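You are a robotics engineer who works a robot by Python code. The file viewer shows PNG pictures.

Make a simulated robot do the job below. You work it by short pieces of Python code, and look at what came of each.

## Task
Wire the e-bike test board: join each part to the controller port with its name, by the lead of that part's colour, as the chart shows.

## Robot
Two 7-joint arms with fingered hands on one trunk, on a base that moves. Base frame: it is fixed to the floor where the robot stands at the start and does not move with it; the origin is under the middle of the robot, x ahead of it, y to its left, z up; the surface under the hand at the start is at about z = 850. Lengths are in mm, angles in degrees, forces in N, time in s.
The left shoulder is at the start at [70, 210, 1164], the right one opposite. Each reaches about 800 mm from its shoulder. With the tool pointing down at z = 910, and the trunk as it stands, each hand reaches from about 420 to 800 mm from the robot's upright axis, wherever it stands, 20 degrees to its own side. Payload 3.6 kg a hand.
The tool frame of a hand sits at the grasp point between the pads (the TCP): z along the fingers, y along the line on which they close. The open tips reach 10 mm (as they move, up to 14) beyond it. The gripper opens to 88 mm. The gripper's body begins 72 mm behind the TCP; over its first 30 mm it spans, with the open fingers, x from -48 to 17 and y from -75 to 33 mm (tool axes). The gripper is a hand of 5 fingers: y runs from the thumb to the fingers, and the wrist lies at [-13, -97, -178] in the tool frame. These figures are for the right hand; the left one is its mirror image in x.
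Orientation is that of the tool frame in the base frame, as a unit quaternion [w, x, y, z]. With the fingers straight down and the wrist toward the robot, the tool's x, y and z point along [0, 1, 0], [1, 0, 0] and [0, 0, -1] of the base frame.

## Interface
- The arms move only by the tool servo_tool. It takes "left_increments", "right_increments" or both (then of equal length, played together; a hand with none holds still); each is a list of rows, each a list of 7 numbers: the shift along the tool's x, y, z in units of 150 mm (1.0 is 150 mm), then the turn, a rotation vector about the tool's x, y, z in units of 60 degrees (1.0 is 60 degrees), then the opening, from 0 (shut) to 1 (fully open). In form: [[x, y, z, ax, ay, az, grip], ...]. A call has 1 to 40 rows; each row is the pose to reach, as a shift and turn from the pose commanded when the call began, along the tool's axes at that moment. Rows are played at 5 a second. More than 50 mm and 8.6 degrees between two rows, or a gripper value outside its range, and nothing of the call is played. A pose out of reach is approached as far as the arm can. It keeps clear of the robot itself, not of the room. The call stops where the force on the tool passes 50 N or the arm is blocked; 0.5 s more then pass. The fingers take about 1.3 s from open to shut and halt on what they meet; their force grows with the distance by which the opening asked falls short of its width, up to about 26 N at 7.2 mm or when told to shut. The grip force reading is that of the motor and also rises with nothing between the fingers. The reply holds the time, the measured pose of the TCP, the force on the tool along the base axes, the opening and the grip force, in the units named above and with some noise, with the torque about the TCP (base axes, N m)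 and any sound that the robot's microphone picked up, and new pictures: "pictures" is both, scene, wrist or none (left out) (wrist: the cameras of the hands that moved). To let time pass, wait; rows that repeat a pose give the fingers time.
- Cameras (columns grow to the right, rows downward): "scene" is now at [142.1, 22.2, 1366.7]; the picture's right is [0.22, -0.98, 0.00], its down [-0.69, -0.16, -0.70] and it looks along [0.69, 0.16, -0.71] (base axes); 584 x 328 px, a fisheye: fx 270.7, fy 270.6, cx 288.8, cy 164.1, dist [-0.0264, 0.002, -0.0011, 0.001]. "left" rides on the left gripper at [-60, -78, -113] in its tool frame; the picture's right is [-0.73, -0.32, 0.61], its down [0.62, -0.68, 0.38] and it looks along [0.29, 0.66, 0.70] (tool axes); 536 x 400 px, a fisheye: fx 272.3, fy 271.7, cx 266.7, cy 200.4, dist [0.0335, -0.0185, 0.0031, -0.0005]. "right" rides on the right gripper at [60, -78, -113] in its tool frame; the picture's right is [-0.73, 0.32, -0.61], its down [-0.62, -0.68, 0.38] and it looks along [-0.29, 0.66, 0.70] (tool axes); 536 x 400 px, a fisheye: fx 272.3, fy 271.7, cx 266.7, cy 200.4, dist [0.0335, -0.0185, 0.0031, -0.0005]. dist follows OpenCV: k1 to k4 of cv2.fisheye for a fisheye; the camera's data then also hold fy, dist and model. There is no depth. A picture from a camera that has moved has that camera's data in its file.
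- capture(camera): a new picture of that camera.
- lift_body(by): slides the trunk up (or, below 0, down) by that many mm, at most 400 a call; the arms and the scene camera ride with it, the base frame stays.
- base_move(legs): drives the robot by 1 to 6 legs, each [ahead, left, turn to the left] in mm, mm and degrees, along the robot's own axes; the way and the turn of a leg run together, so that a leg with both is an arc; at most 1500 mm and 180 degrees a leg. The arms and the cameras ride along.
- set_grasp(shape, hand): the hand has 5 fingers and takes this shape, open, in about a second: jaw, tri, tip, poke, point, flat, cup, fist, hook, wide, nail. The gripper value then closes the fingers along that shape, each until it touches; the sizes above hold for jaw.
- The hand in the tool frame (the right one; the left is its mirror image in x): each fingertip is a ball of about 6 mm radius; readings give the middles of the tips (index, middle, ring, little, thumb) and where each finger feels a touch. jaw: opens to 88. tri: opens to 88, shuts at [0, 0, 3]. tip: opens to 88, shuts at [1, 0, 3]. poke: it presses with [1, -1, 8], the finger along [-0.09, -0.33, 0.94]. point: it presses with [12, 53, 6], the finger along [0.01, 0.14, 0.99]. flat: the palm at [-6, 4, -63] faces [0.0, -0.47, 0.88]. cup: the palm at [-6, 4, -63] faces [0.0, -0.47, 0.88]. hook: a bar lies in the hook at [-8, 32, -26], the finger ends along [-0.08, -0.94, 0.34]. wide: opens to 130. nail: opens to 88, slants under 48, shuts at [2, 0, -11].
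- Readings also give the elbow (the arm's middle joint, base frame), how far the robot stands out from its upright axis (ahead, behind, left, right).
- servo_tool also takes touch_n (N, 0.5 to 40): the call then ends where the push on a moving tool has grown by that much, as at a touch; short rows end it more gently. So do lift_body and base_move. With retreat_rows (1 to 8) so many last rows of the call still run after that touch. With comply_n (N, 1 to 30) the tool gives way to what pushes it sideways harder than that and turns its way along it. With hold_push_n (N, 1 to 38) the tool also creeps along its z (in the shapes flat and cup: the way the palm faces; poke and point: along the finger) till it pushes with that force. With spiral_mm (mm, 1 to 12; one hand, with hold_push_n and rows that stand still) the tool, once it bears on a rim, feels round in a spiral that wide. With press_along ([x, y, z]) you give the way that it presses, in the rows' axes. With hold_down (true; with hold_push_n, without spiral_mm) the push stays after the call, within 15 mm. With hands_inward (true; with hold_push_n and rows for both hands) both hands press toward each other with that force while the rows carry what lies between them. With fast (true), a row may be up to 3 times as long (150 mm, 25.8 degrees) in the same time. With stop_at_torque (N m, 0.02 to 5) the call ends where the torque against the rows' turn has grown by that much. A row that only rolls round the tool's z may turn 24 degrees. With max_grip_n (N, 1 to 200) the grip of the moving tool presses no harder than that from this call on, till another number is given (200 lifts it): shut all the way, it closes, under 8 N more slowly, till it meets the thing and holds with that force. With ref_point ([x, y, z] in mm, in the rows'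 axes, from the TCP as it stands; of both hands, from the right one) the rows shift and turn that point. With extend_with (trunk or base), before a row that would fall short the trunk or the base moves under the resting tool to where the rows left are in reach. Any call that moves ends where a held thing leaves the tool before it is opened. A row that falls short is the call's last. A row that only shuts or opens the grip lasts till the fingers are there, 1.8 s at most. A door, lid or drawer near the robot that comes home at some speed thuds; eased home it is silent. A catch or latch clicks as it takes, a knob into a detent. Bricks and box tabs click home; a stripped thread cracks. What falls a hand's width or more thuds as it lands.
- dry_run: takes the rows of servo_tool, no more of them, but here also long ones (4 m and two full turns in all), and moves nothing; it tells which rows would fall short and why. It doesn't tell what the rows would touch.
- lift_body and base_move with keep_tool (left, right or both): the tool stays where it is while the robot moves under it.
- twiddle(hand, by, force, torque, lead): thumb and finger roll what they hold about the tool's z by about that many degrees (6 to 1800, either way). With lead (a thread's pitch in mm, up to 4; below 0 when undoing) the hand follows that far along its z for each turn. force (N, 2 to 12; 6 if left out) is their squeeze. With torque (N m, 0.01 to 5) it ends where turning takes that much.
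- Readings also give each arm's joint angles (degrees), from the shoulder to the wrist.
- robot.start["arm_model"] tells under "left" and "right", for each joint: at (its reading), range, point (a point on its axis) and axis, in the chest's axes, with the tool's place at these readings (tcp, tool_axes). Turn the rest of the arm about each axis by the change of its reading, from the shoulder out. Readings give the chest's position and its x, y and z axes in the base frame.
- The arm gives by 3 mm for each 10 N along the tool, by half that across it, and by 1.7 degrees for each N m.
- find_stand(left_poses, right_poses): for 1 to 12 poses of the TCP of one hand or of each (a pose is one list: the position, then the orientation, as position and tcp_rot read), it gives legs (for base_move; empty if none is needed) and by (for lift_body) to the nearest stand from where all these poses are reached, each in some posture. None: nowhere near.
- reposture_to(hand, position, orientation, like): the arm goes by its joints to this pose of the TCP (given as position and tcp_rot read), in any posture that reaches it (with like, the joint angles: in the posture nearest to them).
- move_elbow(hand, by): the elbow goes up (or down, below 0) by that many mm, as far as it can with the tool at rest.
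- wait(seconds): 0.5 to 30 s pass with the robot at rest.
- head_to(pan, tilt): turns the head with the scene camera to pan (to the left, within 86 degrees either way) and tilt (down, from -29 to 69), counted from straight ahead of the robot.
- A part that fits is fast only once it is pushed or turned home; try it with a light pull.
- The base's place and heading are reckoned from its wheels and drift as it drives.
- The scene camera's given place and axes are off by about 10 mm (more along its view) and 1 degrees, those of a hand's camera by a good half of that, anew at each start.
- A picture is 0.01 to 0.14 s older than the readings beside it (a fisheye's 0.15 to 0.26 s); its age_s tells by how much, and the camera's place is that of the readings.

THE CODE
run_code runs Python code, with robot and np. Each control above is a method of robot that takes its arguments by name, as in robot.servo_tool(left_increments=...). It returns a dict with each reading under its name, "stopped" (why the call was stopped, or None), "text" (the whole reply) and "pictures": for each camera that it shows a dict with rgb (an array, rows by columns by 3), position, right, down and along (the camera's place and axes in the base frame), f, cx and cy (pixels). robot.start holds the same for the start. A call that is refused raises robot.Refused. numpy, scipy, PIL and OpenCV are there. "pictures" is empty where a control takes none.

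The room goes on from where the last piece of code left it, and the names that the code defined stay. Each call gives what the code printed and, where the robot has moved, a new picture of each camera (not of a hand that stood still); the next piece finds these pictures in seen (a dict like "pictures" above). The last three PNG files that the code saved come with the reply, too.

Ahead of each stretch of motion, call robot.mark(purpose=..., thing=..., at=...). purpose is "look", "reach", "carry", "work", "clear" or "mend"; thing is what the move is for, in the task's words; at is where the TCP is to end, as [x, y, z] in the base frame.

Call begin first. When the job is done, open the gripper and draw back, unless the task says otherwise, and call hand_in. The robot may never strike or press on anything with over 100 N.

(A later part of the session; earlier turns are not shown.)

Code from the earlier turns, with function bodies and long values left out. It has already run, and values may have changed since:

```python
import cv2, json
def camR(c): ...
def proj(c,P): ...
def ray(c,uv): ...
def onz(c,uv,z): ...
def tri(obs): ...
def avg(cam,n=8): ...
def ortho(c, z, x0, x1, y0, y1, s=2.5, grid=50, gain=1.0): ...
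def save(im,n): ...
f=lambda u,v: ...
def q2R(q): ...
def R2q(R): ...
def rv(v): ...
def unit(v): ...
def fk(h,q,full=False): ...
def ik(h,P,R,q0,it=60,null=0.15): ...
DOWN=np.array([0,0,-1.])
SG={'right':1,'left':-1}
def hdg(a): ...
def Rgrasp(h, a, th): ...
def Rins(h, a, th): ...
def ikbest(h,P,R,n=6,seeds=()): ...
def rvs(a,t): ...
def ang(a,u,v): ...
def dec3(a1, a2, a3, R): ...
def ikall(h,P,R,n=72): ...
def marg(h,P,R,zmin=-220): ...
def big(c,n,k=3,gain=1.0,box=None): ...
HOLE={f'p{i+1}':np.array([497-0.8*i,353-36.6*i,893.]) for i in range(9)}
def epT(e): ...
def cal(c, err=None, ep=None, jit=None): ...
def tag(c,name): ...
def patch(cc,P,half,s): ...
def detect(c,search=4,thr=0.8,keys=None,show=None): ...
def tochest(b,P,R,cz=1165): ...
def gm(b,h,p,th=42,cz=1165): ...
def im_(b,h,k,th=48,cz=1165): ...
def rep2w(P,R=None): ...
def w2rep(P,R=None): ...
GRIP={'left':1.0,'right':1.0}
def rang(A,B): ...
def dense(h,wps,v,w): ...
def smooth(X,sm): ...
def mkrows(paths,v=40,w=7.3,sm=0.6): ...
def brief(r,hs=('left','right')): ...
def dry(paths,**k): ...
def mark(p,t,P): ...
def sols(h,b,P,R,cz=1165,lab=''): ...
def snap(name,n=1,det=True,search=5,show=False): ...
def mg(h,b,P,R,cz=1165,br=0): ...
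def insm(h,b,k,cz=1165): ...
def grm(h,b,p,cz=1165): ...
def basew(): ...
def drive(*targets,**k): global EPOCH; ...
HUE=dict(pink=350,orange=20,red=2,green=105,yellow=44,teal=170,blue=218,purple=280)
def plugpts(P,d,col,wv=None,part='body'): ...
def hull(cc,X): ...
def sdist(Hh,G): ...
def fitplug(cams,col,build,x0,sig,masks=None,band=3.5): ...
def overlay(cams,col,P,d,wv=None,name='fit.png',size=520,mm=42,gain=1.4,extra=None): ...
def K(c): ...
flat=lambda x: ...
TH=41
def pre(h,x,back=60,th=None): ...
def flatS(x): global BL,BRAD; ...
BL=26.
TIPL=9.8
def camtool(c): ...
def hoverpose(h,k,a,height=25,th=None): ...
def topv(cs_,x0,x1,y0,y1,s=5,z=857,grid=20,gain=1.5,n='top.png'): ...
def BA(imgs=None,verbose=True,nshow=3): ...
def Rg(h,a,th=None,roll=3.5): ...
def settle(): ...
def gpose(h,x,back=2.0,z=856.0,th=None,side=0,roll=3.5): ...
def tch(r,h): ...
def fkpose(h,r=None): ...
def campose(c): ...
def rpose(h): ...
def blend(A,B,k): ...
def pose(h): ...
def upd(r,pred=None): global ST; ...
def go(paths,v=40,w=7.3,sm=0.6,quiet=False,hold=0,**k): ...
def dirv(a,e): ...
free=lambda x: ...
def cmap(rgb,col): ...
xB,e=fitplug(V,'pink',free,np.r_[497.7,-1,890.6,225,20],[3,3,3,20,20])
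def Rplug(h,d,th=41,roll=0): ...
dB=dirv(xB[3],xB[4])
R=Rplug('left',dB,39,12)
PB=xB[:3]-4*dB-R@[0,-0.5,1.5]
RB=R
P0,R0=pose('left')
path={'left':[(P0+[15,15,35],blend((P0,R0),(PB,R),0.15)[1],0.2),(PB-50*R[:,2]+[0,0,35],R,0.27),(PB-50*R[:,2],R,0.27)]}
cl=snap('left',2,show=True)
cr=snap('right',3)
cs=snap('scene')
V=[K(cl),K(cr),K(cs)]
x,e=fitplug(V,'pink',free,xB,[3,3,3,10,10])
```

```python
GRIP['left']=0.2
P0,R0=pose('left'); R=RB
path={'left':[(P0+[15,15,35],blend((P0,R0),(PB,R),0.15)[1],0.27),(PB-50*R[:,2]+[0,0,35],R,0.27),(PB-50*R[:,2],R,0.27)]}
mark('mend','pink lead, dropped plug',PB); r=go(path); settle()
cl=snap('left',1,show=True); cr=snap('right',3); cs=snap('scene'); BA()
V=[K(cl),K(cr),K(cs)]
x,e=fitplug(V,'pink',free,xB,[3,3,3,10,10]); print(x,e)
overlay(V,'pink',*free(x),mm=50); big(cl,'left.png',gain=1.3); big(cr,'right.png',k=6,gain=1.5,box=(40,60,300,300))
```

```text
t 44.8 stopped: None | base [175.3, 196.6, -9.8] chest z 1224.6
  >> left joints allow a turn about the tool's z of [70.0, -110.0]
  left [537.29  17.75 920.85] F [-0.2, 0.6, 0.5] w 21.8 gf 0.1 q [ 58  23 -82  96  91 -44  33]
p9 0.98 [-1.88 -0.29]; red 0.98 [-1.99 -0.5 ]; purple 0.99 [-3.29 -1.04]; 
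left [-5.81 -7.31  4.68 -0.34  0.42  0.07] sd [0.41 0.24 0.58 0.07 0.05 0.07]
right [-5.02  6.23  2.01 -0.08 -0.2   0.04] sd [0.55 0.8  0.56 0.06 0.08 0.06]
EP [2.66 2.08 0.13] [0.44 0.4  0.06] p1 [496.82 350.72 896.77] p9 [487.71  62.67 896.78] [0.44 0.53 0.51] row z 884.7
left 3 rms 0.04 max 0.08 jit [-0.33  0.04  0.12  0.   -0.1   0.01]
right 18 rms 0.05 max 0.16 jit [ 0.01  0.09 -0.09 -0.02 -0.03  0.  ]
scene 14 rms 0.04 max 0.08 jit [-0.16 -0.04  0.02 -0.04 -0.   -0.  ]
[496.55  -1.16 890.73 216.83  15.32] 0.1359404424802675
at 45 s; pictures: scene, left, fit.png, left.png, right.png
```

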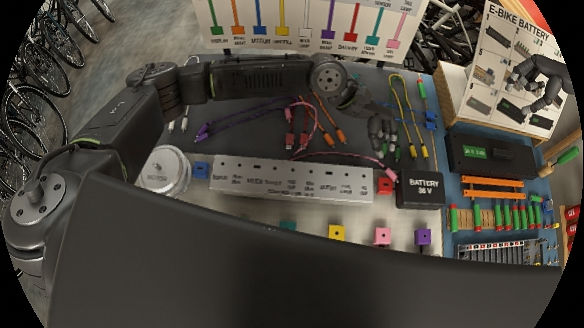

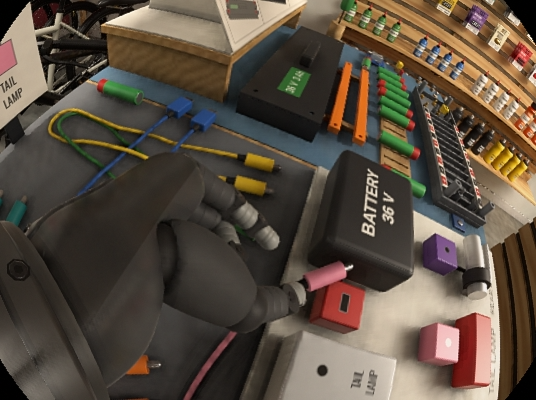

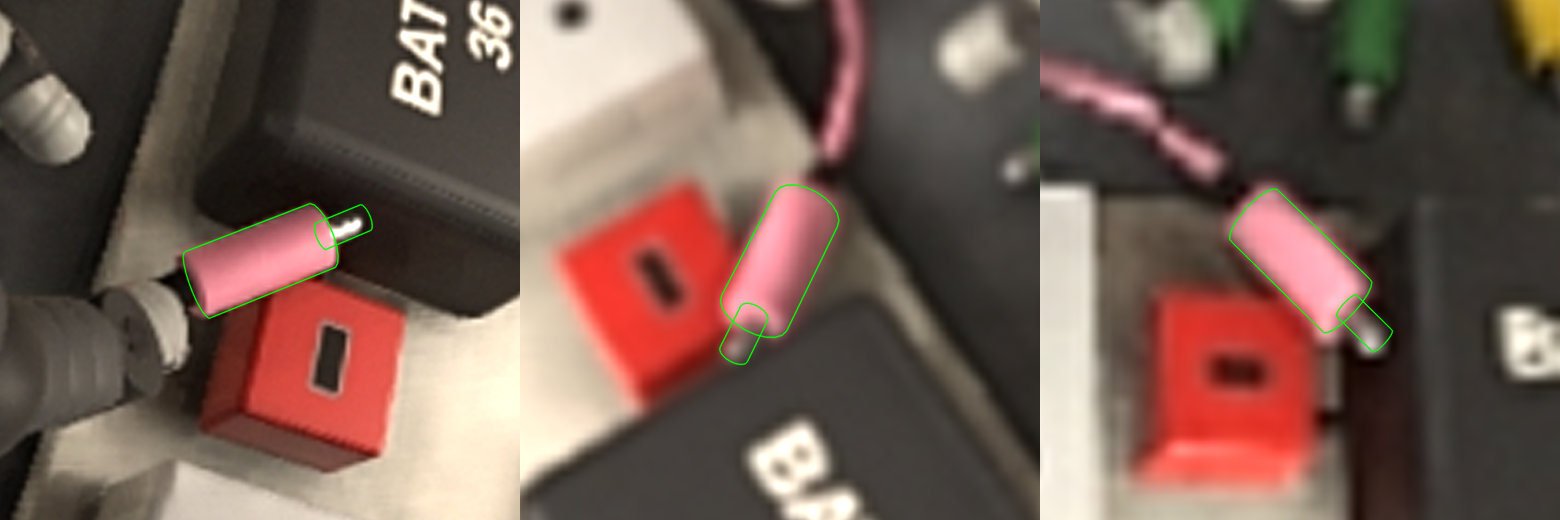

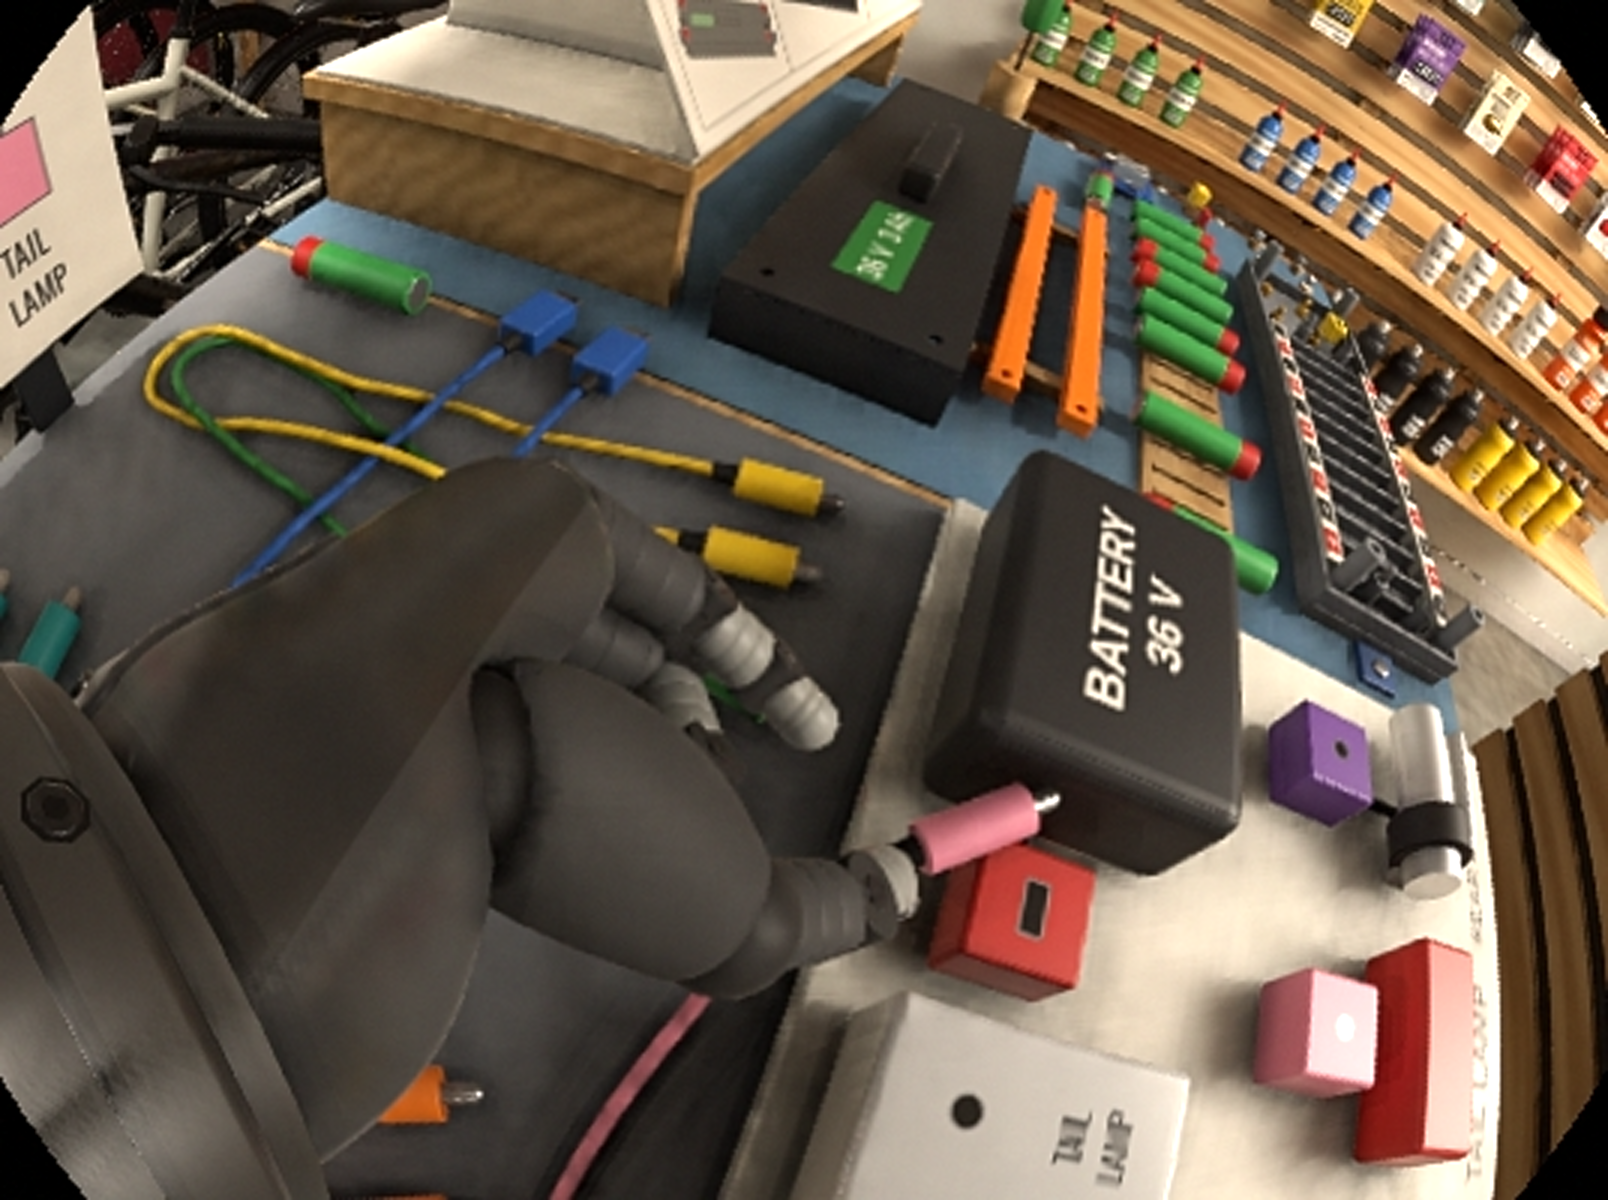

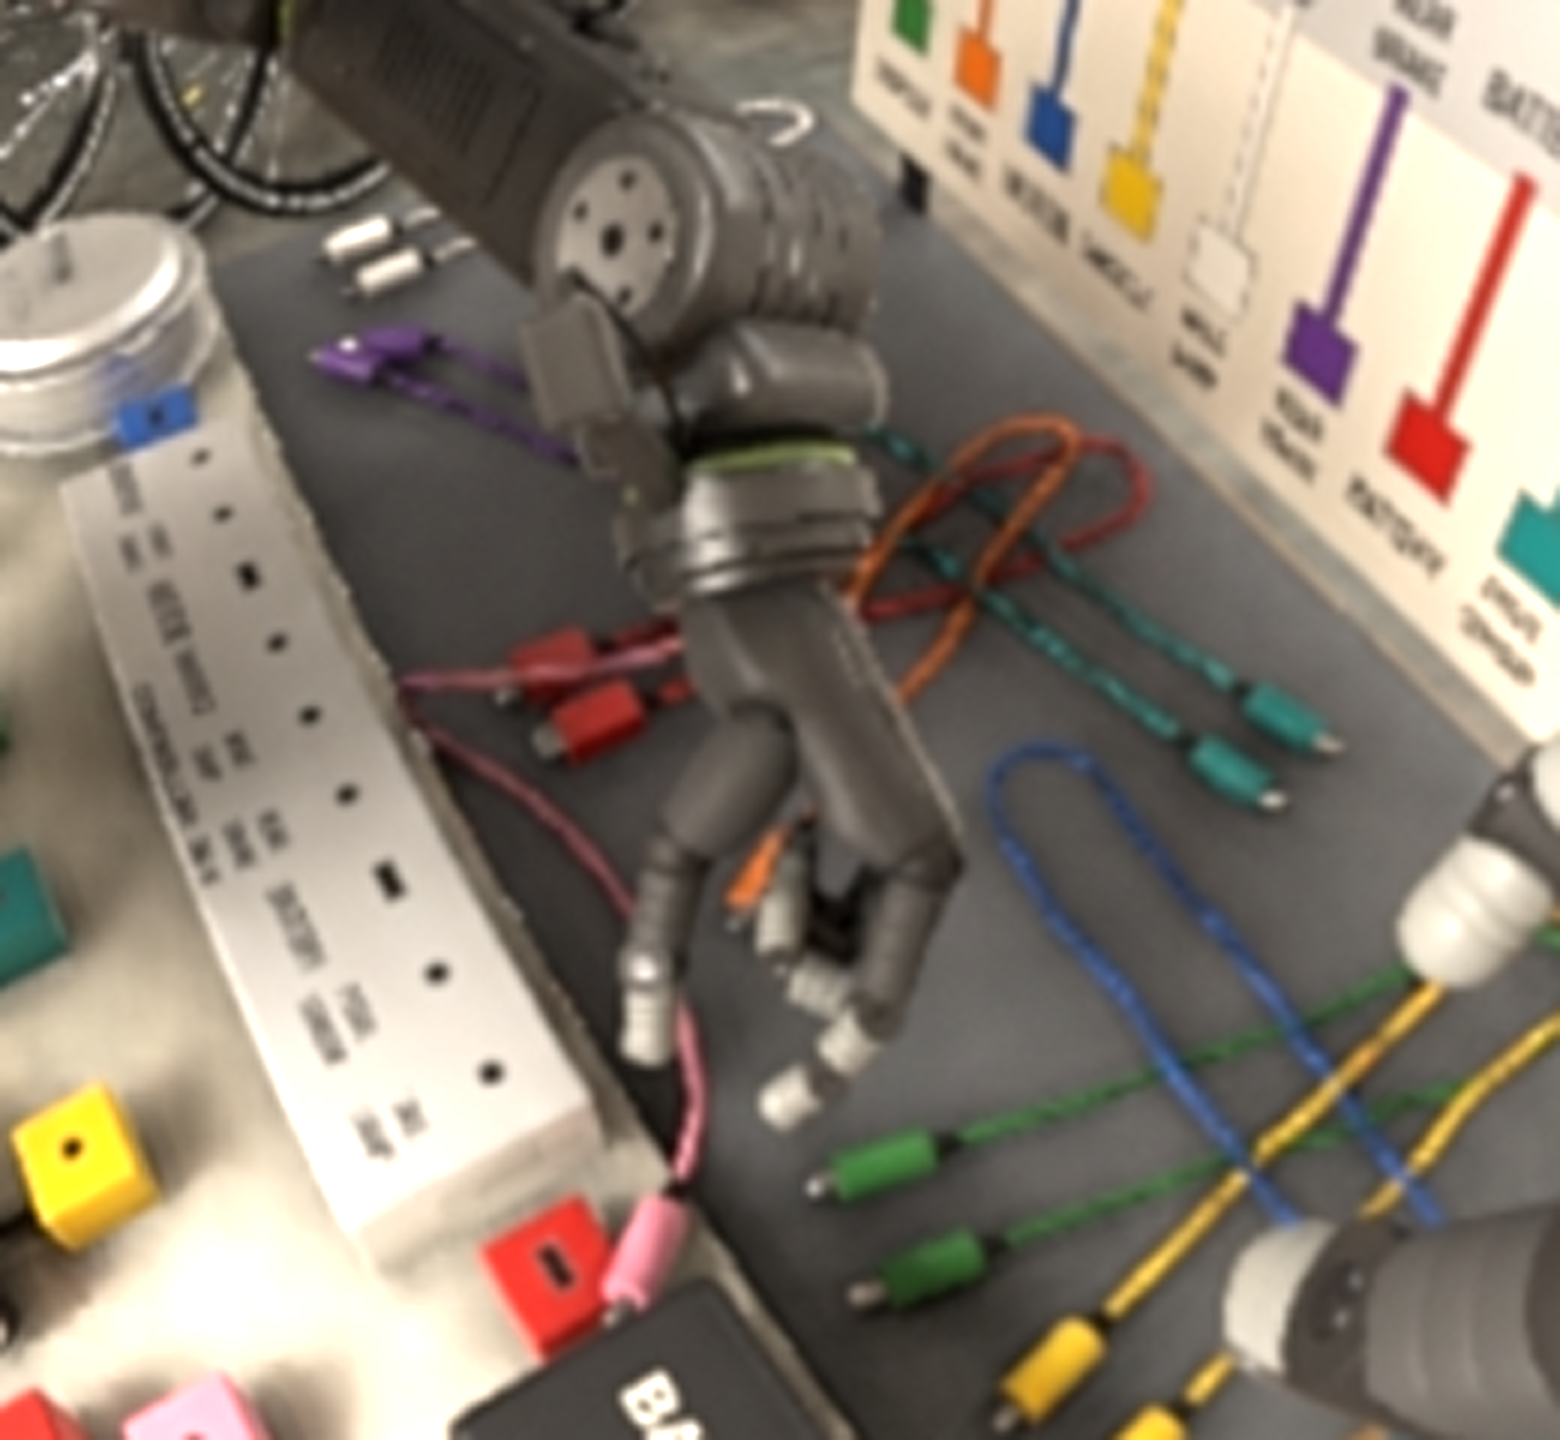

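```python
xB=x; dB=dirv(xB[3],xB[4])
RB=Rplug('left',dB,38,10); PB=xB[:3]-3.5*dB-RB@[-0.5,-0.7,3.0]
mark('mend','pink lead, dropped plug',PB)
r=go({'left':[(PB-RB[:,2]*18,RB,0.25),(PB,RB,0.25)]},v=12,touch_n=3); tch(r,'left'); print(pose('left')[0]-PB)
def crop(c,k=5,box=(225,215,345,325),gain=1.5): 
    return np.clip(cv2.resize(np.asarray(c['rgb'],np.float32)[box[1]:box[3],box[0]:box[2]]*gain,None,fx=k,fy=k,interpolation=cv2.INTER_CUBIC),0,255)
def strip(cs_,n='strip.png',**k):
    T=[crop(c,**k) for c in cs_]
    while len(T)>3 and len(T)%3: T.append(T[0]*0)
    save(np.vstack([np.hstack(T[i:i+3]) for i in range(0,len(T),3)]),n)
LOG=[snap('left',1,det=False)]
if not r['stopped']:
    r=upd(robot.servo_tool(left_increments=[[0,0,0,0,0,0,0.0]],max_grip_n=14)); GRIP['left']=0; tch(r,'left')
    r=settle(); tch(r,'left'); LOG.append(snap('left',1,det=False))
strip(LOG)
```

```text
t 48.6 stopped: stopped in row 7 (left hand): the force on the tool changed by as much as was asked; the commanded pose now lies on the row's line, as far along as the tool got | base [175.3, 196.6, -9.8] chest z 1224.6
  >> left_touch [[-1.6, 20.2, 6.8], None, None, None, None]
  >> left joints allow a turn about the tool's z of [80.0, -120.0]
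  >> stopped in row 7 (left hand) the force on the tool changed by as much as was asked; the commanded pose now lies on the row's line, as far along as the tool got
  left [505.01   1.89 893.3 ] F [-0.1, 1.9, 1.0] w 19.4 gf 0.1 q [ 52  22 -84  96  86 -37  34]
   w 19.4 gf 0.1 tips [0.4, 16.2, 3.1] [-0.4, -18.5, 3.0] touch [[-1.6, 20.2, 6.8], None, None, None, None]
[3.   0.27 2.25]
at 49 s; pictures: scene, left, strip.png
```

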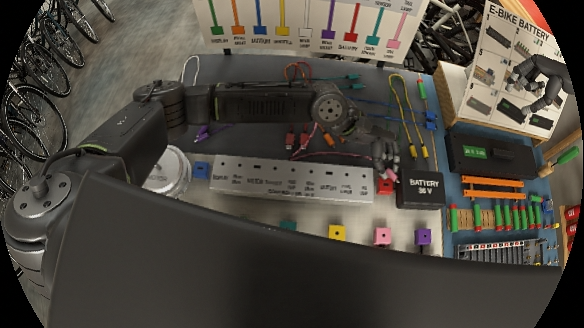

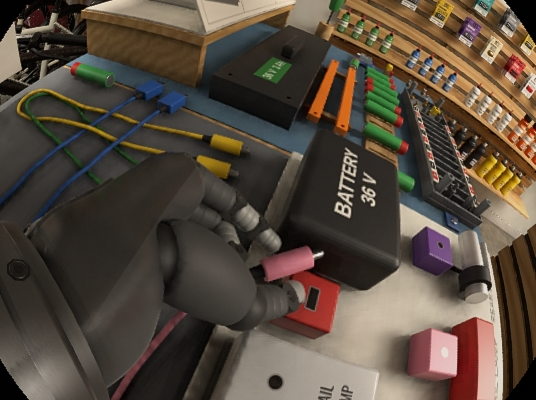

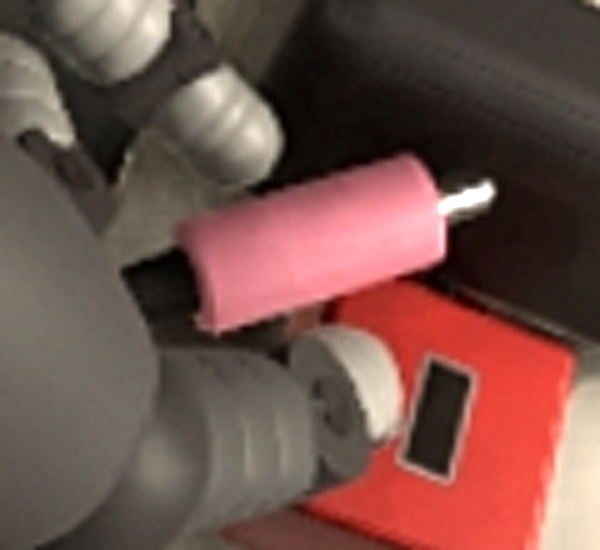

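```python
r=go({'left':[(pose('left')[0]-RB[:,1]*0.7,RB,0.19),(PB-RB[:,1]*0.7-dB*1,RB,0.19)]},v=4,sm=0.3,touch_n=3); tch(r,'left'); print(pose('left')[0]-PB)
LOG=[snap('left',1,det=False)]
if not r['stopped']:
    r=upd(robot.servo_tool(left_increments=[[0,0,0,0,0,0,0.0]],max_grip_n=14)); GRIP['left']=0; tch(r,'left')
    r=settle(); tch(r,'left'); LOG.append(snap('left',1,det=False))
strip(LOG)
```

```text
t 49.8 stopped: None | base [175.3, 196.6, -9.8] chest z 1224.6
  >> left_touch [[-3.6, 19.5, 5.6], None, None, None, [4.2, -18.2, 10.4]]
  >> left joints allow a turn about the tool's z of [80.0, -120.0]
  left [502.01   2.75 890.81] F [-0.7, 0.8, 1.6] w 13.6 gf 0.1 q [ 51  22 -84  97  86 -37  34]
   w 13.6 gf 0.1 tips [0.3, 14.3, 3.9] [-1.4, -16.6, 2.8] touch [[-3.6, 19.5, 5.6], None, None, None, [4.2, -18.2, 10.4]]
[-0.    1.12 -0.24]
   w 2.7 gf 14.0 tips [-1.3, 9.1, 3.4] [-2.0, -10.4, 2.7] touch [[-2.6, 5.5, 2.9], None, None, None, [-0.9, -7.4, 4.1]]
   w 2.8 gf 6.0 tips [-2.6, 8.7, 4.4] [-2.0, -10.4, 2.7] touch [[-3.6, 6.2, 3.7], None, None, None, [-2.5, -6.8, 3.6]]
at 52 s; pictures: scene, left, strip.png
```

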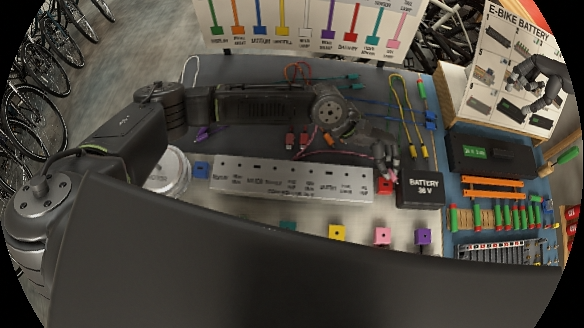

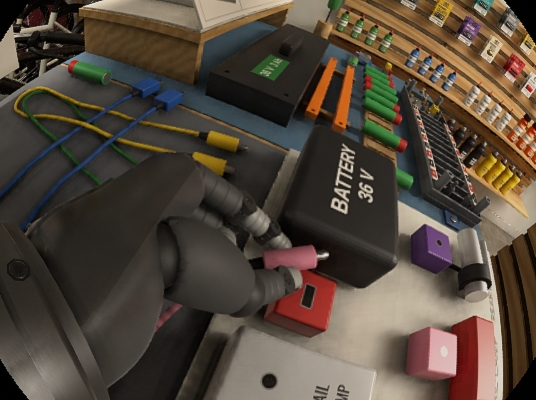

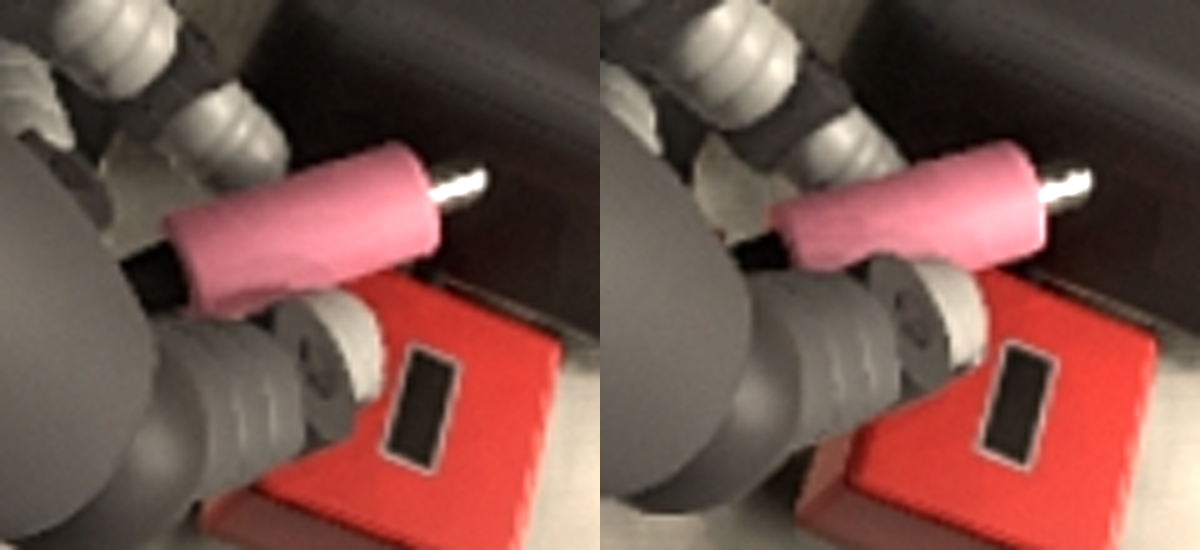

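```python
P0,R0=pose('left'); mark('carry','pink lead plug to the TAIL LAMP port',P0+[8,6,25])
r=go({'left':[(P0+[8,6,25],R0,0)]},v=10,sm=0.4,quiet=True); tch(r,'left')
LOG=LOG[1:]+[snap('left',1,det=False)]
for i in range(3):
    r=upd(robot.wait(seconds=1.0)); tch(r,'left'); LOG.append(snap('left',1,det=False))
    if r['stopped']: print(r['stopped']); break
strip(LOG)
```

```text
w 3.8 gf 5.6 tips [-0.2, 10.1, 3.7] [-2.0, -10.4, 2.7] touch [[-1.0, 5.7, 3.2], None, None, None, [-1.8, -5.7, 3.0]]
   w 3.8 gf 6.2 tips [-0.2, 10.1, 3.7] [-2.0, -10.4, 2.7] touch [[-0.6, 5.2, 3.3], None, None, None, [-1.5, -5.5, 2.2]]
   w 3.9 gf 6.9 tips [-1.5, 8.4, 2.7] [-1.0, -12.2, 3.1] touch [[-1.4, 5.5, 3.6], None, None, None, [-0.8, -7.0, 3.6]]
   w 3.9 gf 7.3 tips [-1.3, 9.4, 4.6] [-0.9, -11.1, 2.9] touch [[-1.4, 4.8, 3.3], None, None, None, [-2.0, -7.0, 2.3]]
at 57 s; pictures: scene, left, strip.png
```

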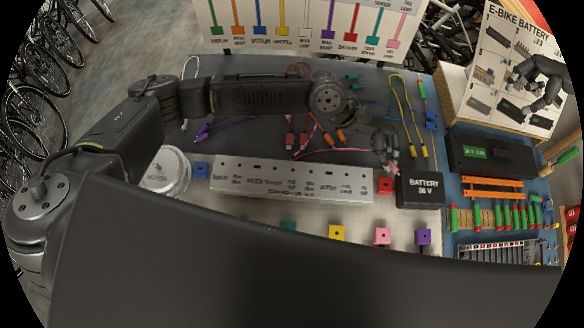

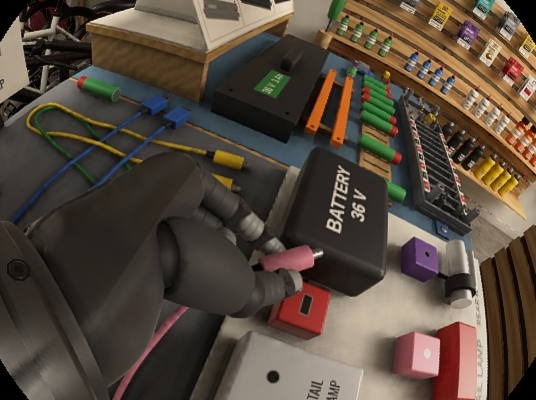

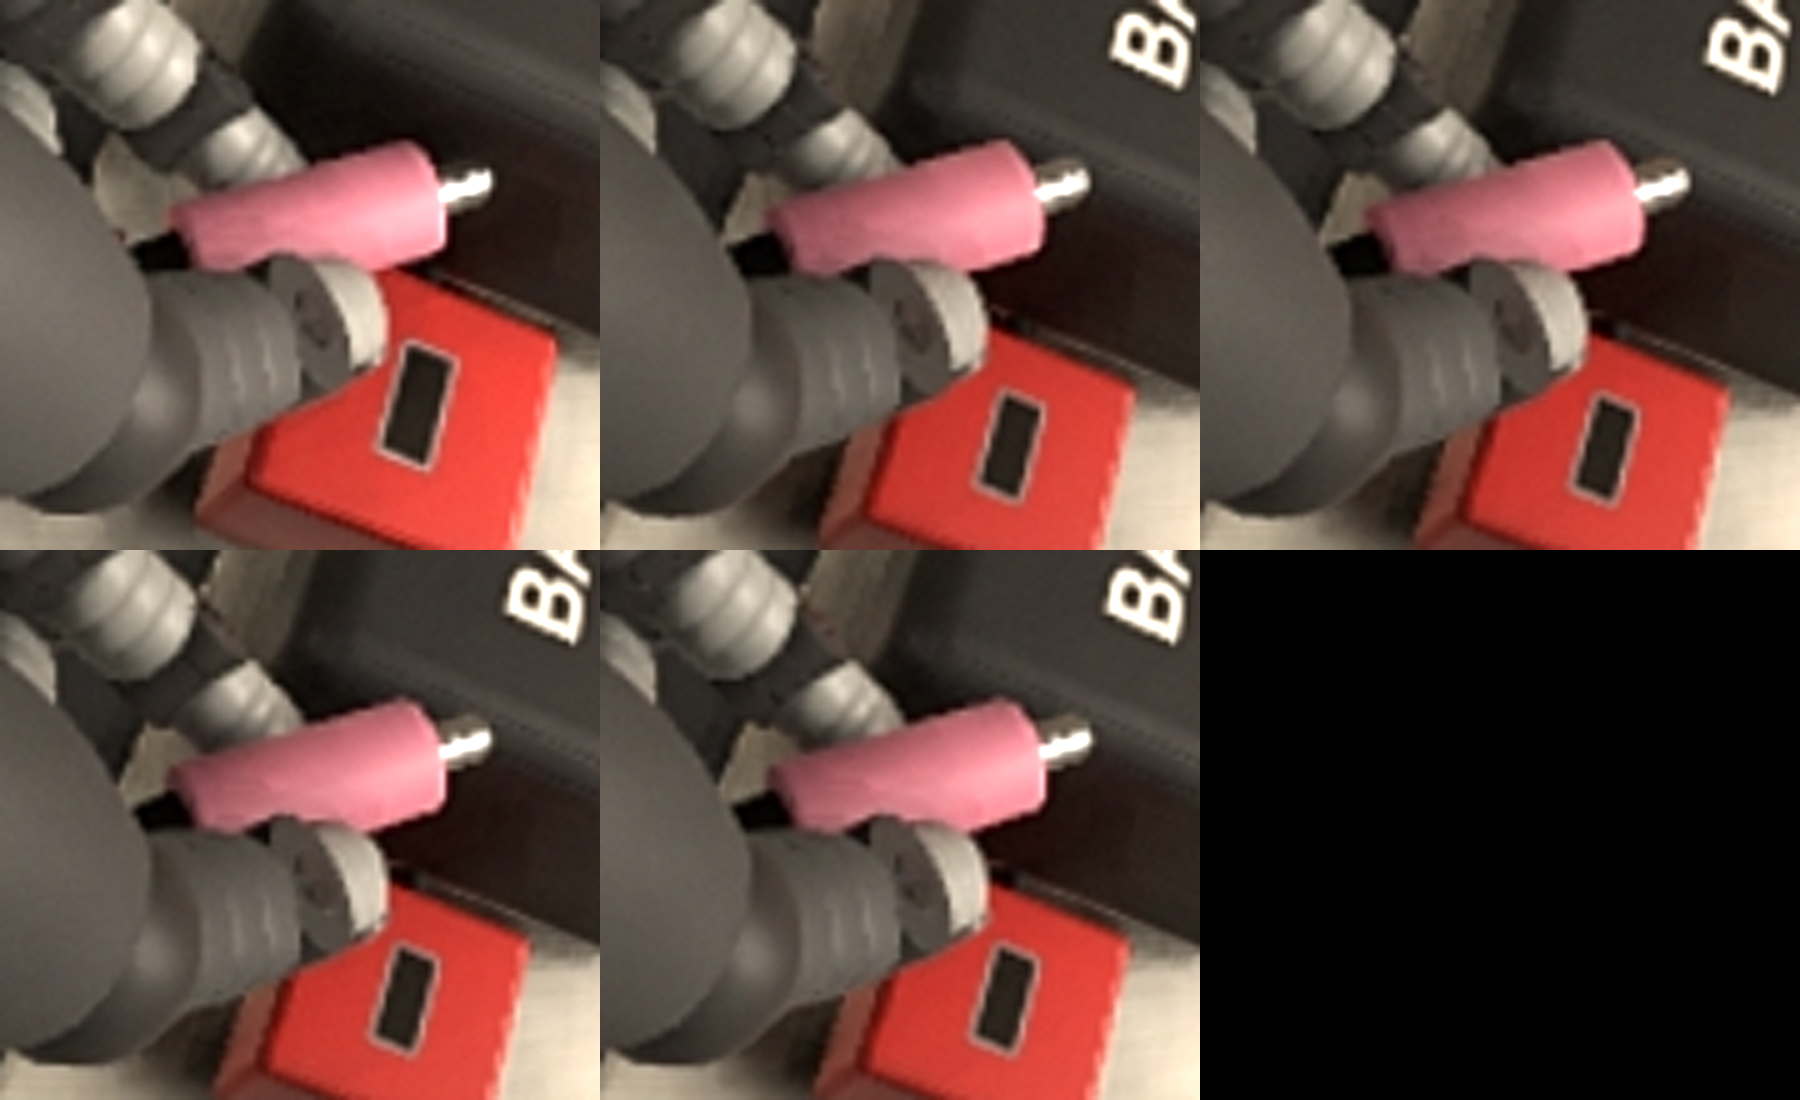

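```python
def track(cs_,boxes):
    ref=cv2.cvtColor(cs_[0]['rgb'],cv2.COLOR_RGB2GRAY)
    for c in cs_[1:]:
        g=cv2.cvtColor(c['rgb'],cv2.COLOR_RGB2GRAY); s=''
        for n,(x0,y0,x1,y1) in boxes.items():
            T=cv2.resize(ref[y0:y1,x0:x1],None,fx=8,fy=8,interpolation=cv2.INTER_CUBIC); G=cv2.resize(g[y0-5:y1+5,x0-5:x1+5],None,fx=8,fy=8,interpolation=cv2.INTER_CUBIC)
            M=cv2.matchTemplate(G,T,cv2.TM_CCOEFF_NORMED); i,j=np.unravel_index(M.argmax(),M.shape); s+=' %s (%.2f,%.2f)'%(n,j/8-5,i/8-5)
        print(s)
track(LOG[1:],dict(plug=(298,240,326,266),thumb=(280,270,304,294),index=(262,232,280,247),pip=(236,212,266,240)))
```

```text
plug (0.00,0.00) thumb (0.00,0.00) index (0.00,0.00) pip (0.00,0.00)
 plug (0.62,1.50) thumb (0.38,2.25) index (0.12,0.38) pip (0.00,0.12)
 plug (0.62,1.50) thumb (0.25,2.00) index (0.25,0.38) pip (0.12,-0.12)
at 57 s; pictures: none, as the robot has not moved
```

```python
def fmask(c,h):
    # thumb and hand region in the hand's own camera
    m=np.zeros(c['rgb'].shape[:2],np.uint8)
    pl=np.array([(150,215),(215,228),(240,247),(252,263),(268,263),(280,263),(295,264),(304,273),(307,292),(290,305),(240,335),(150,340)],float)
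    if h=='right': pl[:,0]=533.4-pl[:,0]
    cv2.fillPoly(m,[np.round(pl).astype(np.int32)],1); return m>0
def inhand(h,col,cams,x0=None,sig=(2.5,0.8,2.5,10,4),show=True,th=None):
    # cams[0] is this hand's camera. x: centre in the tool frame, pitch (90 = along tool z), yaw toward y
    c0=cams[0]; Pt,Rt=toolof(c0); s=SG[h]
    def dt(x): return np.array([s*np.cos(np.radians(x[3]))*np.cos(np.radians(x[4])),np.sin(np.radians(x[4])),np.sin(np.radians(x[3]))*np.cos(np.radians(x[4]))])
    build=lambda x:(Pt+Rt@x[:3],Rt@dt(x),Rt[:,1])
    if x0 is None: x0=np.array([s*3,-0.7,5.5,th or TH,0])
    V=[K(c) for c in cams]
    x,e=fitplug(V,col,build,np.array(x0,float),sig,masks=[fmask(c0,h)]+[None]*(len(V)-1))
    if show: overlay(V,col,*build(x),mm=40)
    return x,dt(x),build(x),e
def toolof(c):
    # tool pose in the world, from this picture's camera place
    P,R=campose(cal(c,err=np.zeros(6),jit=c.get('jit'))); return P,R
cl=snap('left',1); cr=snap('right',2); cs=snap('scene'); BA(verbose=False)
xi,di,W,e=inhand('left','pink',[cl,cr,cs],th=38); print(xi,di,e)
x1,d1,_,e=inhand('left','pink',[cl],th=38,show=False); print(x1,d1,e)
def upright(h,dt,a):
    # tool axes with the plug pointing straight down and the fingers heading a
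    z=unit(np.array([0,0,1.])-dt[2]*dt); A=np.array([dt,z,np.cross(dt,z)]).T; B=np.array([DOWN,hdg(a),np.cross(DOWN,hdg(a))]).T; return B@A.T
def over(h,k,xi,di,a,height,L=None):
    R=upright(h,di,a); return HOLE[k]+[0,0,height+(L or BL/2+TIPL)]-R@xi[:3],R
PH,RH=over('left','p9',xi,di,-62,18)
P0,R0=pose('left'); print(rang(R0,RH),PH)
dry({'left':[(PH+[20,-10,25],blend((P0,R0),(PH,RH),.5)[1],0),(PH+[0,0,10],RH,0),(PH,RH,0)]})
```

```text
[-4.27 -0.7   4.38 48.41  5.01] [-0.66  0.09  0.75] 0.141086924973989
[-4.36 -1.1   3.64 44.01  2.89] [-0.72  0.05  0.69] 0.09869681731830657
138.76612104063256 [486.67  62.13 943.99]
22 rows: every row is in reach
left fingertips at the last pose, as now bent (base frame): [[476.0, 54.0, 940.0], [472.0, 84.0, 986.0], [475.0, 78.0, 1000.0], [477.0, 74.0, 1009.0], [495.0, 63.0, 943.0]]
at 57 s; pictures: scene, fit.png
```

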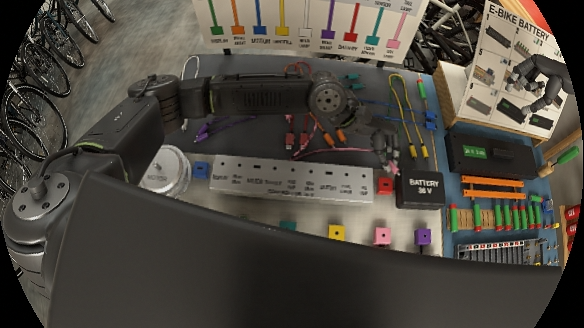

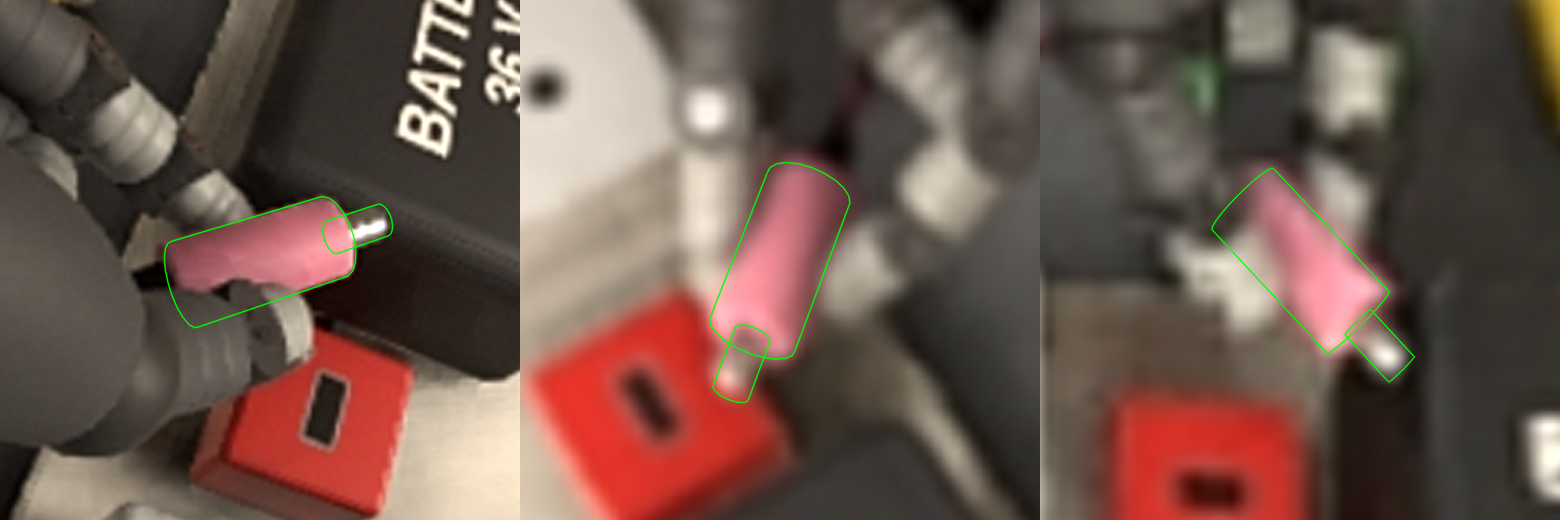

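```python
xi[3:]=[45,3.5]; di=np.array([-np.cos(np.radians(45)),np.sin(np.radians(3.5)),np.sin(np.radians(45))]); di=unit(di)
PH,RH=over('left','p9',xi,di,-62,18)
mark('carry','pink lead plug to the TAIL LAMP port',PH)
A0=pose('left'); LOG=[cl]; LR=[]
for k,off in ((1/3,[10,-5,22]),(2/3,[10,-5,20])):
    Pk,Rk=blend(A0,(PH,RH),k)
    r=go({'left':[(Pk+off,Rk,0)]},w=5.5,quiet=True); tch(r,'left'); print(r['left_force'],r['left_moment'])
    LOG.append(snap('left',1,det=False)); LR.append(snap('right',1,det=False))
    if r['stopped']: break
strip(LOG); strip(LR,'r.png',k=3,box=(40,100,300,330))
```

```text
w 3.9 gf 6.6 tips [-1.3, 9.4, 4.6] [-2.1, -11.4, 3.0] touch [[-2.7, 4.8, 2.9], None, None, None, [-2.0, -7.2, 3.0]]
[-0.7, 0.0, -0.4] [0.02, 0.0, 0.01]
   w 3.9 gf 6.4 tips [-1.3, 9.4, 4.6] [-2.1, -11.4, 3.0] touch [[-1.6, 5.4, 2.7], None, None, None, [-1.9, -7.0, 2.8]]
[0.7, -0.3, -1.1] [0.0, 0.01, -0.01]
at 62 s; pictures: scene, left, strip.png, r.png
```

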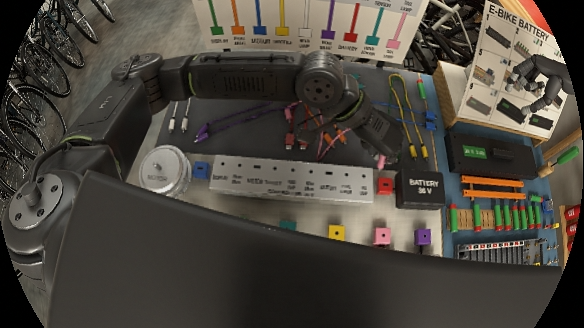

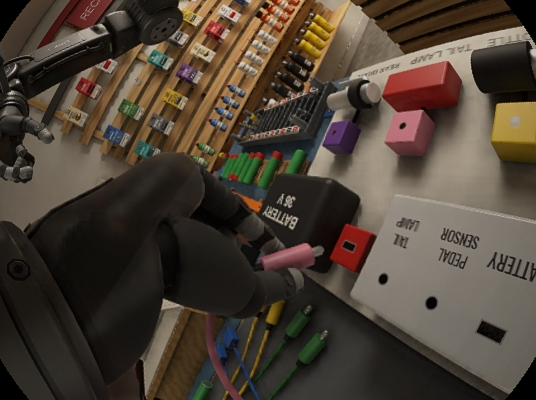

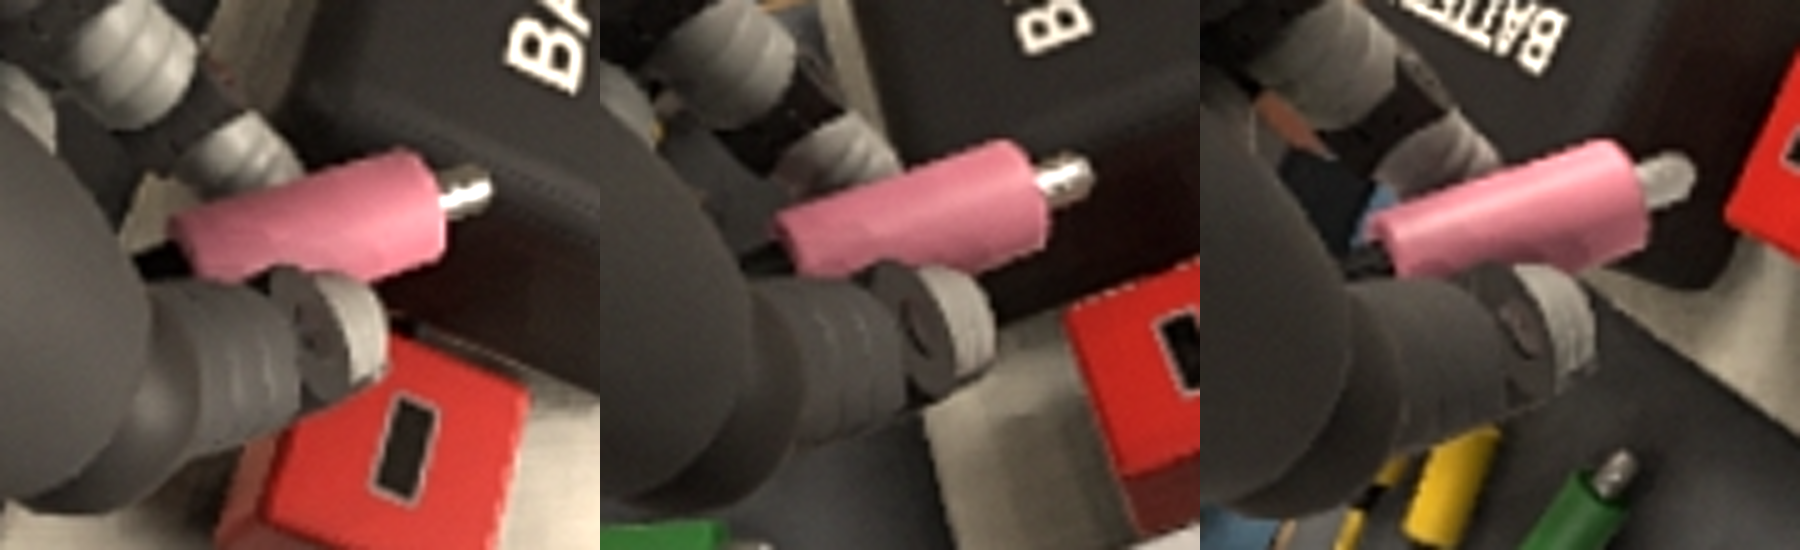

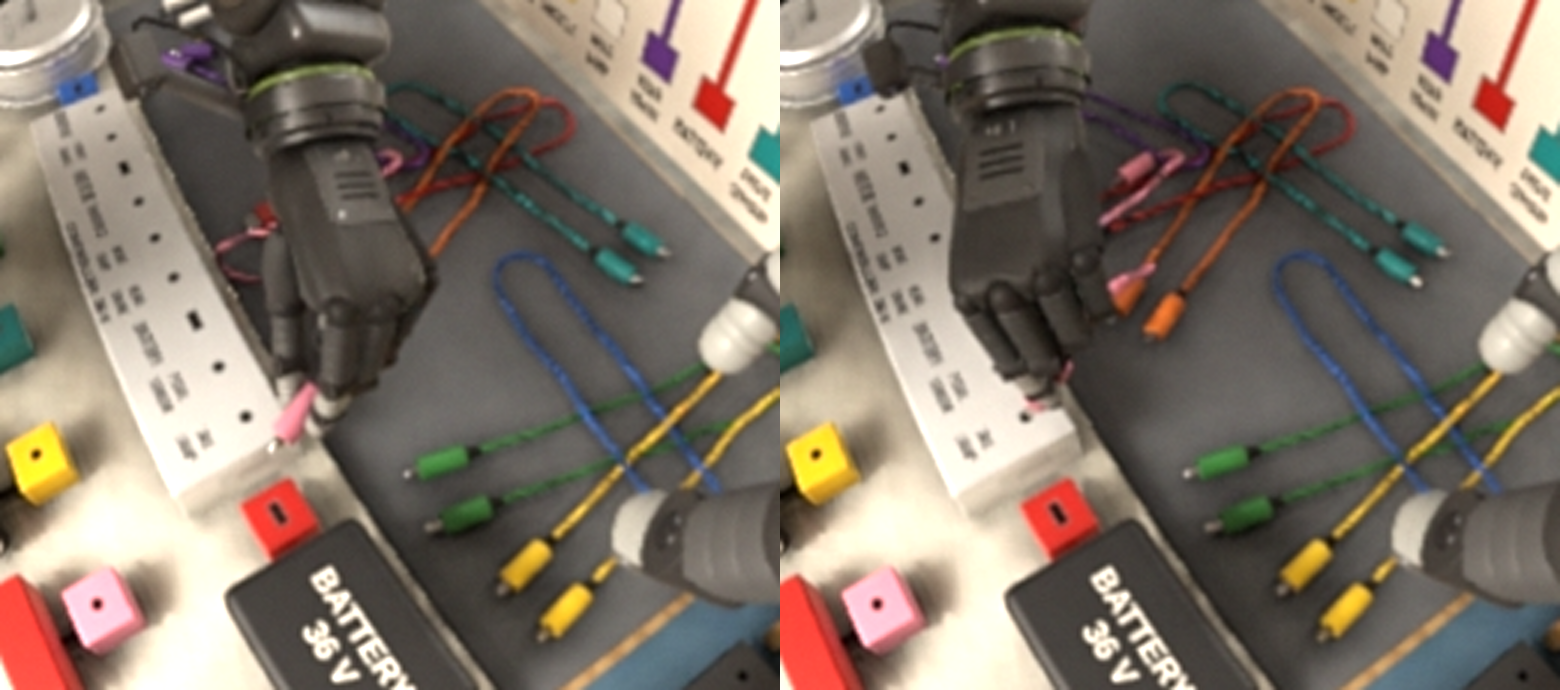

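```python
r=go({'left':[(PH+[0,0,8],RH,0),(PH,RH,0)]},w=5.5,quiet=True); r=settle(); tch(r,'left')
cl=snap('left',1,show=True); cr=snap('right',2); cs=snap('scene'); BA()
xi,di,W,e=inhand('left','pink',[cl,cr],x0=xi); print(xi,di,e)
tipw=W[0]+W[1]*(BL/2+TIPL); print('tip-hole',tipw-HOLE['p9'],'dir',W[1])
x1,d1,W1,e=inhand('left','pink',[cl],x0=xi,show=False); print(x1,d1,e,W1[0]+W1[1]*(BL/2+TIPL)-HOLE['p9'],W1[1])
big(cl,'left.png',gain=1.2); big(cr,'right.png',k=6,gain=1.3,box=(20,60,280,300))
```

```text
w 2.2 gf 6.4 tips [-1.3, 9.4, 4.6] [-1.3, -11.6, 4.2] touch [[-2.2, 4.9, 2.3], None, None, None, [-1.3, -6.9, 2.7]]
p7 0.99 [-0.14 -0.22]; p8 0.98 [-0.24 -0.01]; p9 0.99 [-0.26  0.03]; red 0.96 [-0.43  0.05]; yellow 0.97 [-0.09 -0.17]; pink 0.97 [-0.19  0.08]; purple 0.92 [-0.55  0.26]; 
left [-6.18 -7.41  4.38 -0.34  0.41  0.09] sd [0.33 0.21 0.52 0.06 0.04 0.06]
right [-5.19  6.01  1.53 -0.09 -0.18  0.06] sd [0.49 0.71 0.51 0.06 0.07 0.06]
EP [2.61 2.1  0.14] [0.42 0.39 0.06] p1 [496.85 350.94 897.13] p9 [487.62  62.89 897.14] [0.42 0.5  0.43] row z 885.1
left 7 rms 0.06 max 0.13 jit [-0.1  -0.06 -0.33 -0.08  0.03  0.01]
right 10 rms 0.11 max 0.34 jit [-0.02  0.08 -0.13  0.01 -0.03 -0.01]
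scene 12 rms 0.03 max 0.07 jit [-0.04  0.07 -0.04 -0.03 -0.01  0.  ]
[-4.53 -0.84  3.64 40.05  0.98] [-0.77  0.02  0.64] 0.1518369864359492
tip-hole [-1.    4.15 19.79] dir [ 0.    0.1  -0.99]
[-5.91 -3.14 -0.55 42.88  3.02] [-0.73  0.05  0.68] 0.12129074137142723 [-0.93  7.28 21.83] [-0.01  0.04 -1.  ]
at 65 s; pictures: scene, left, fit.png, left.png, right.png
```

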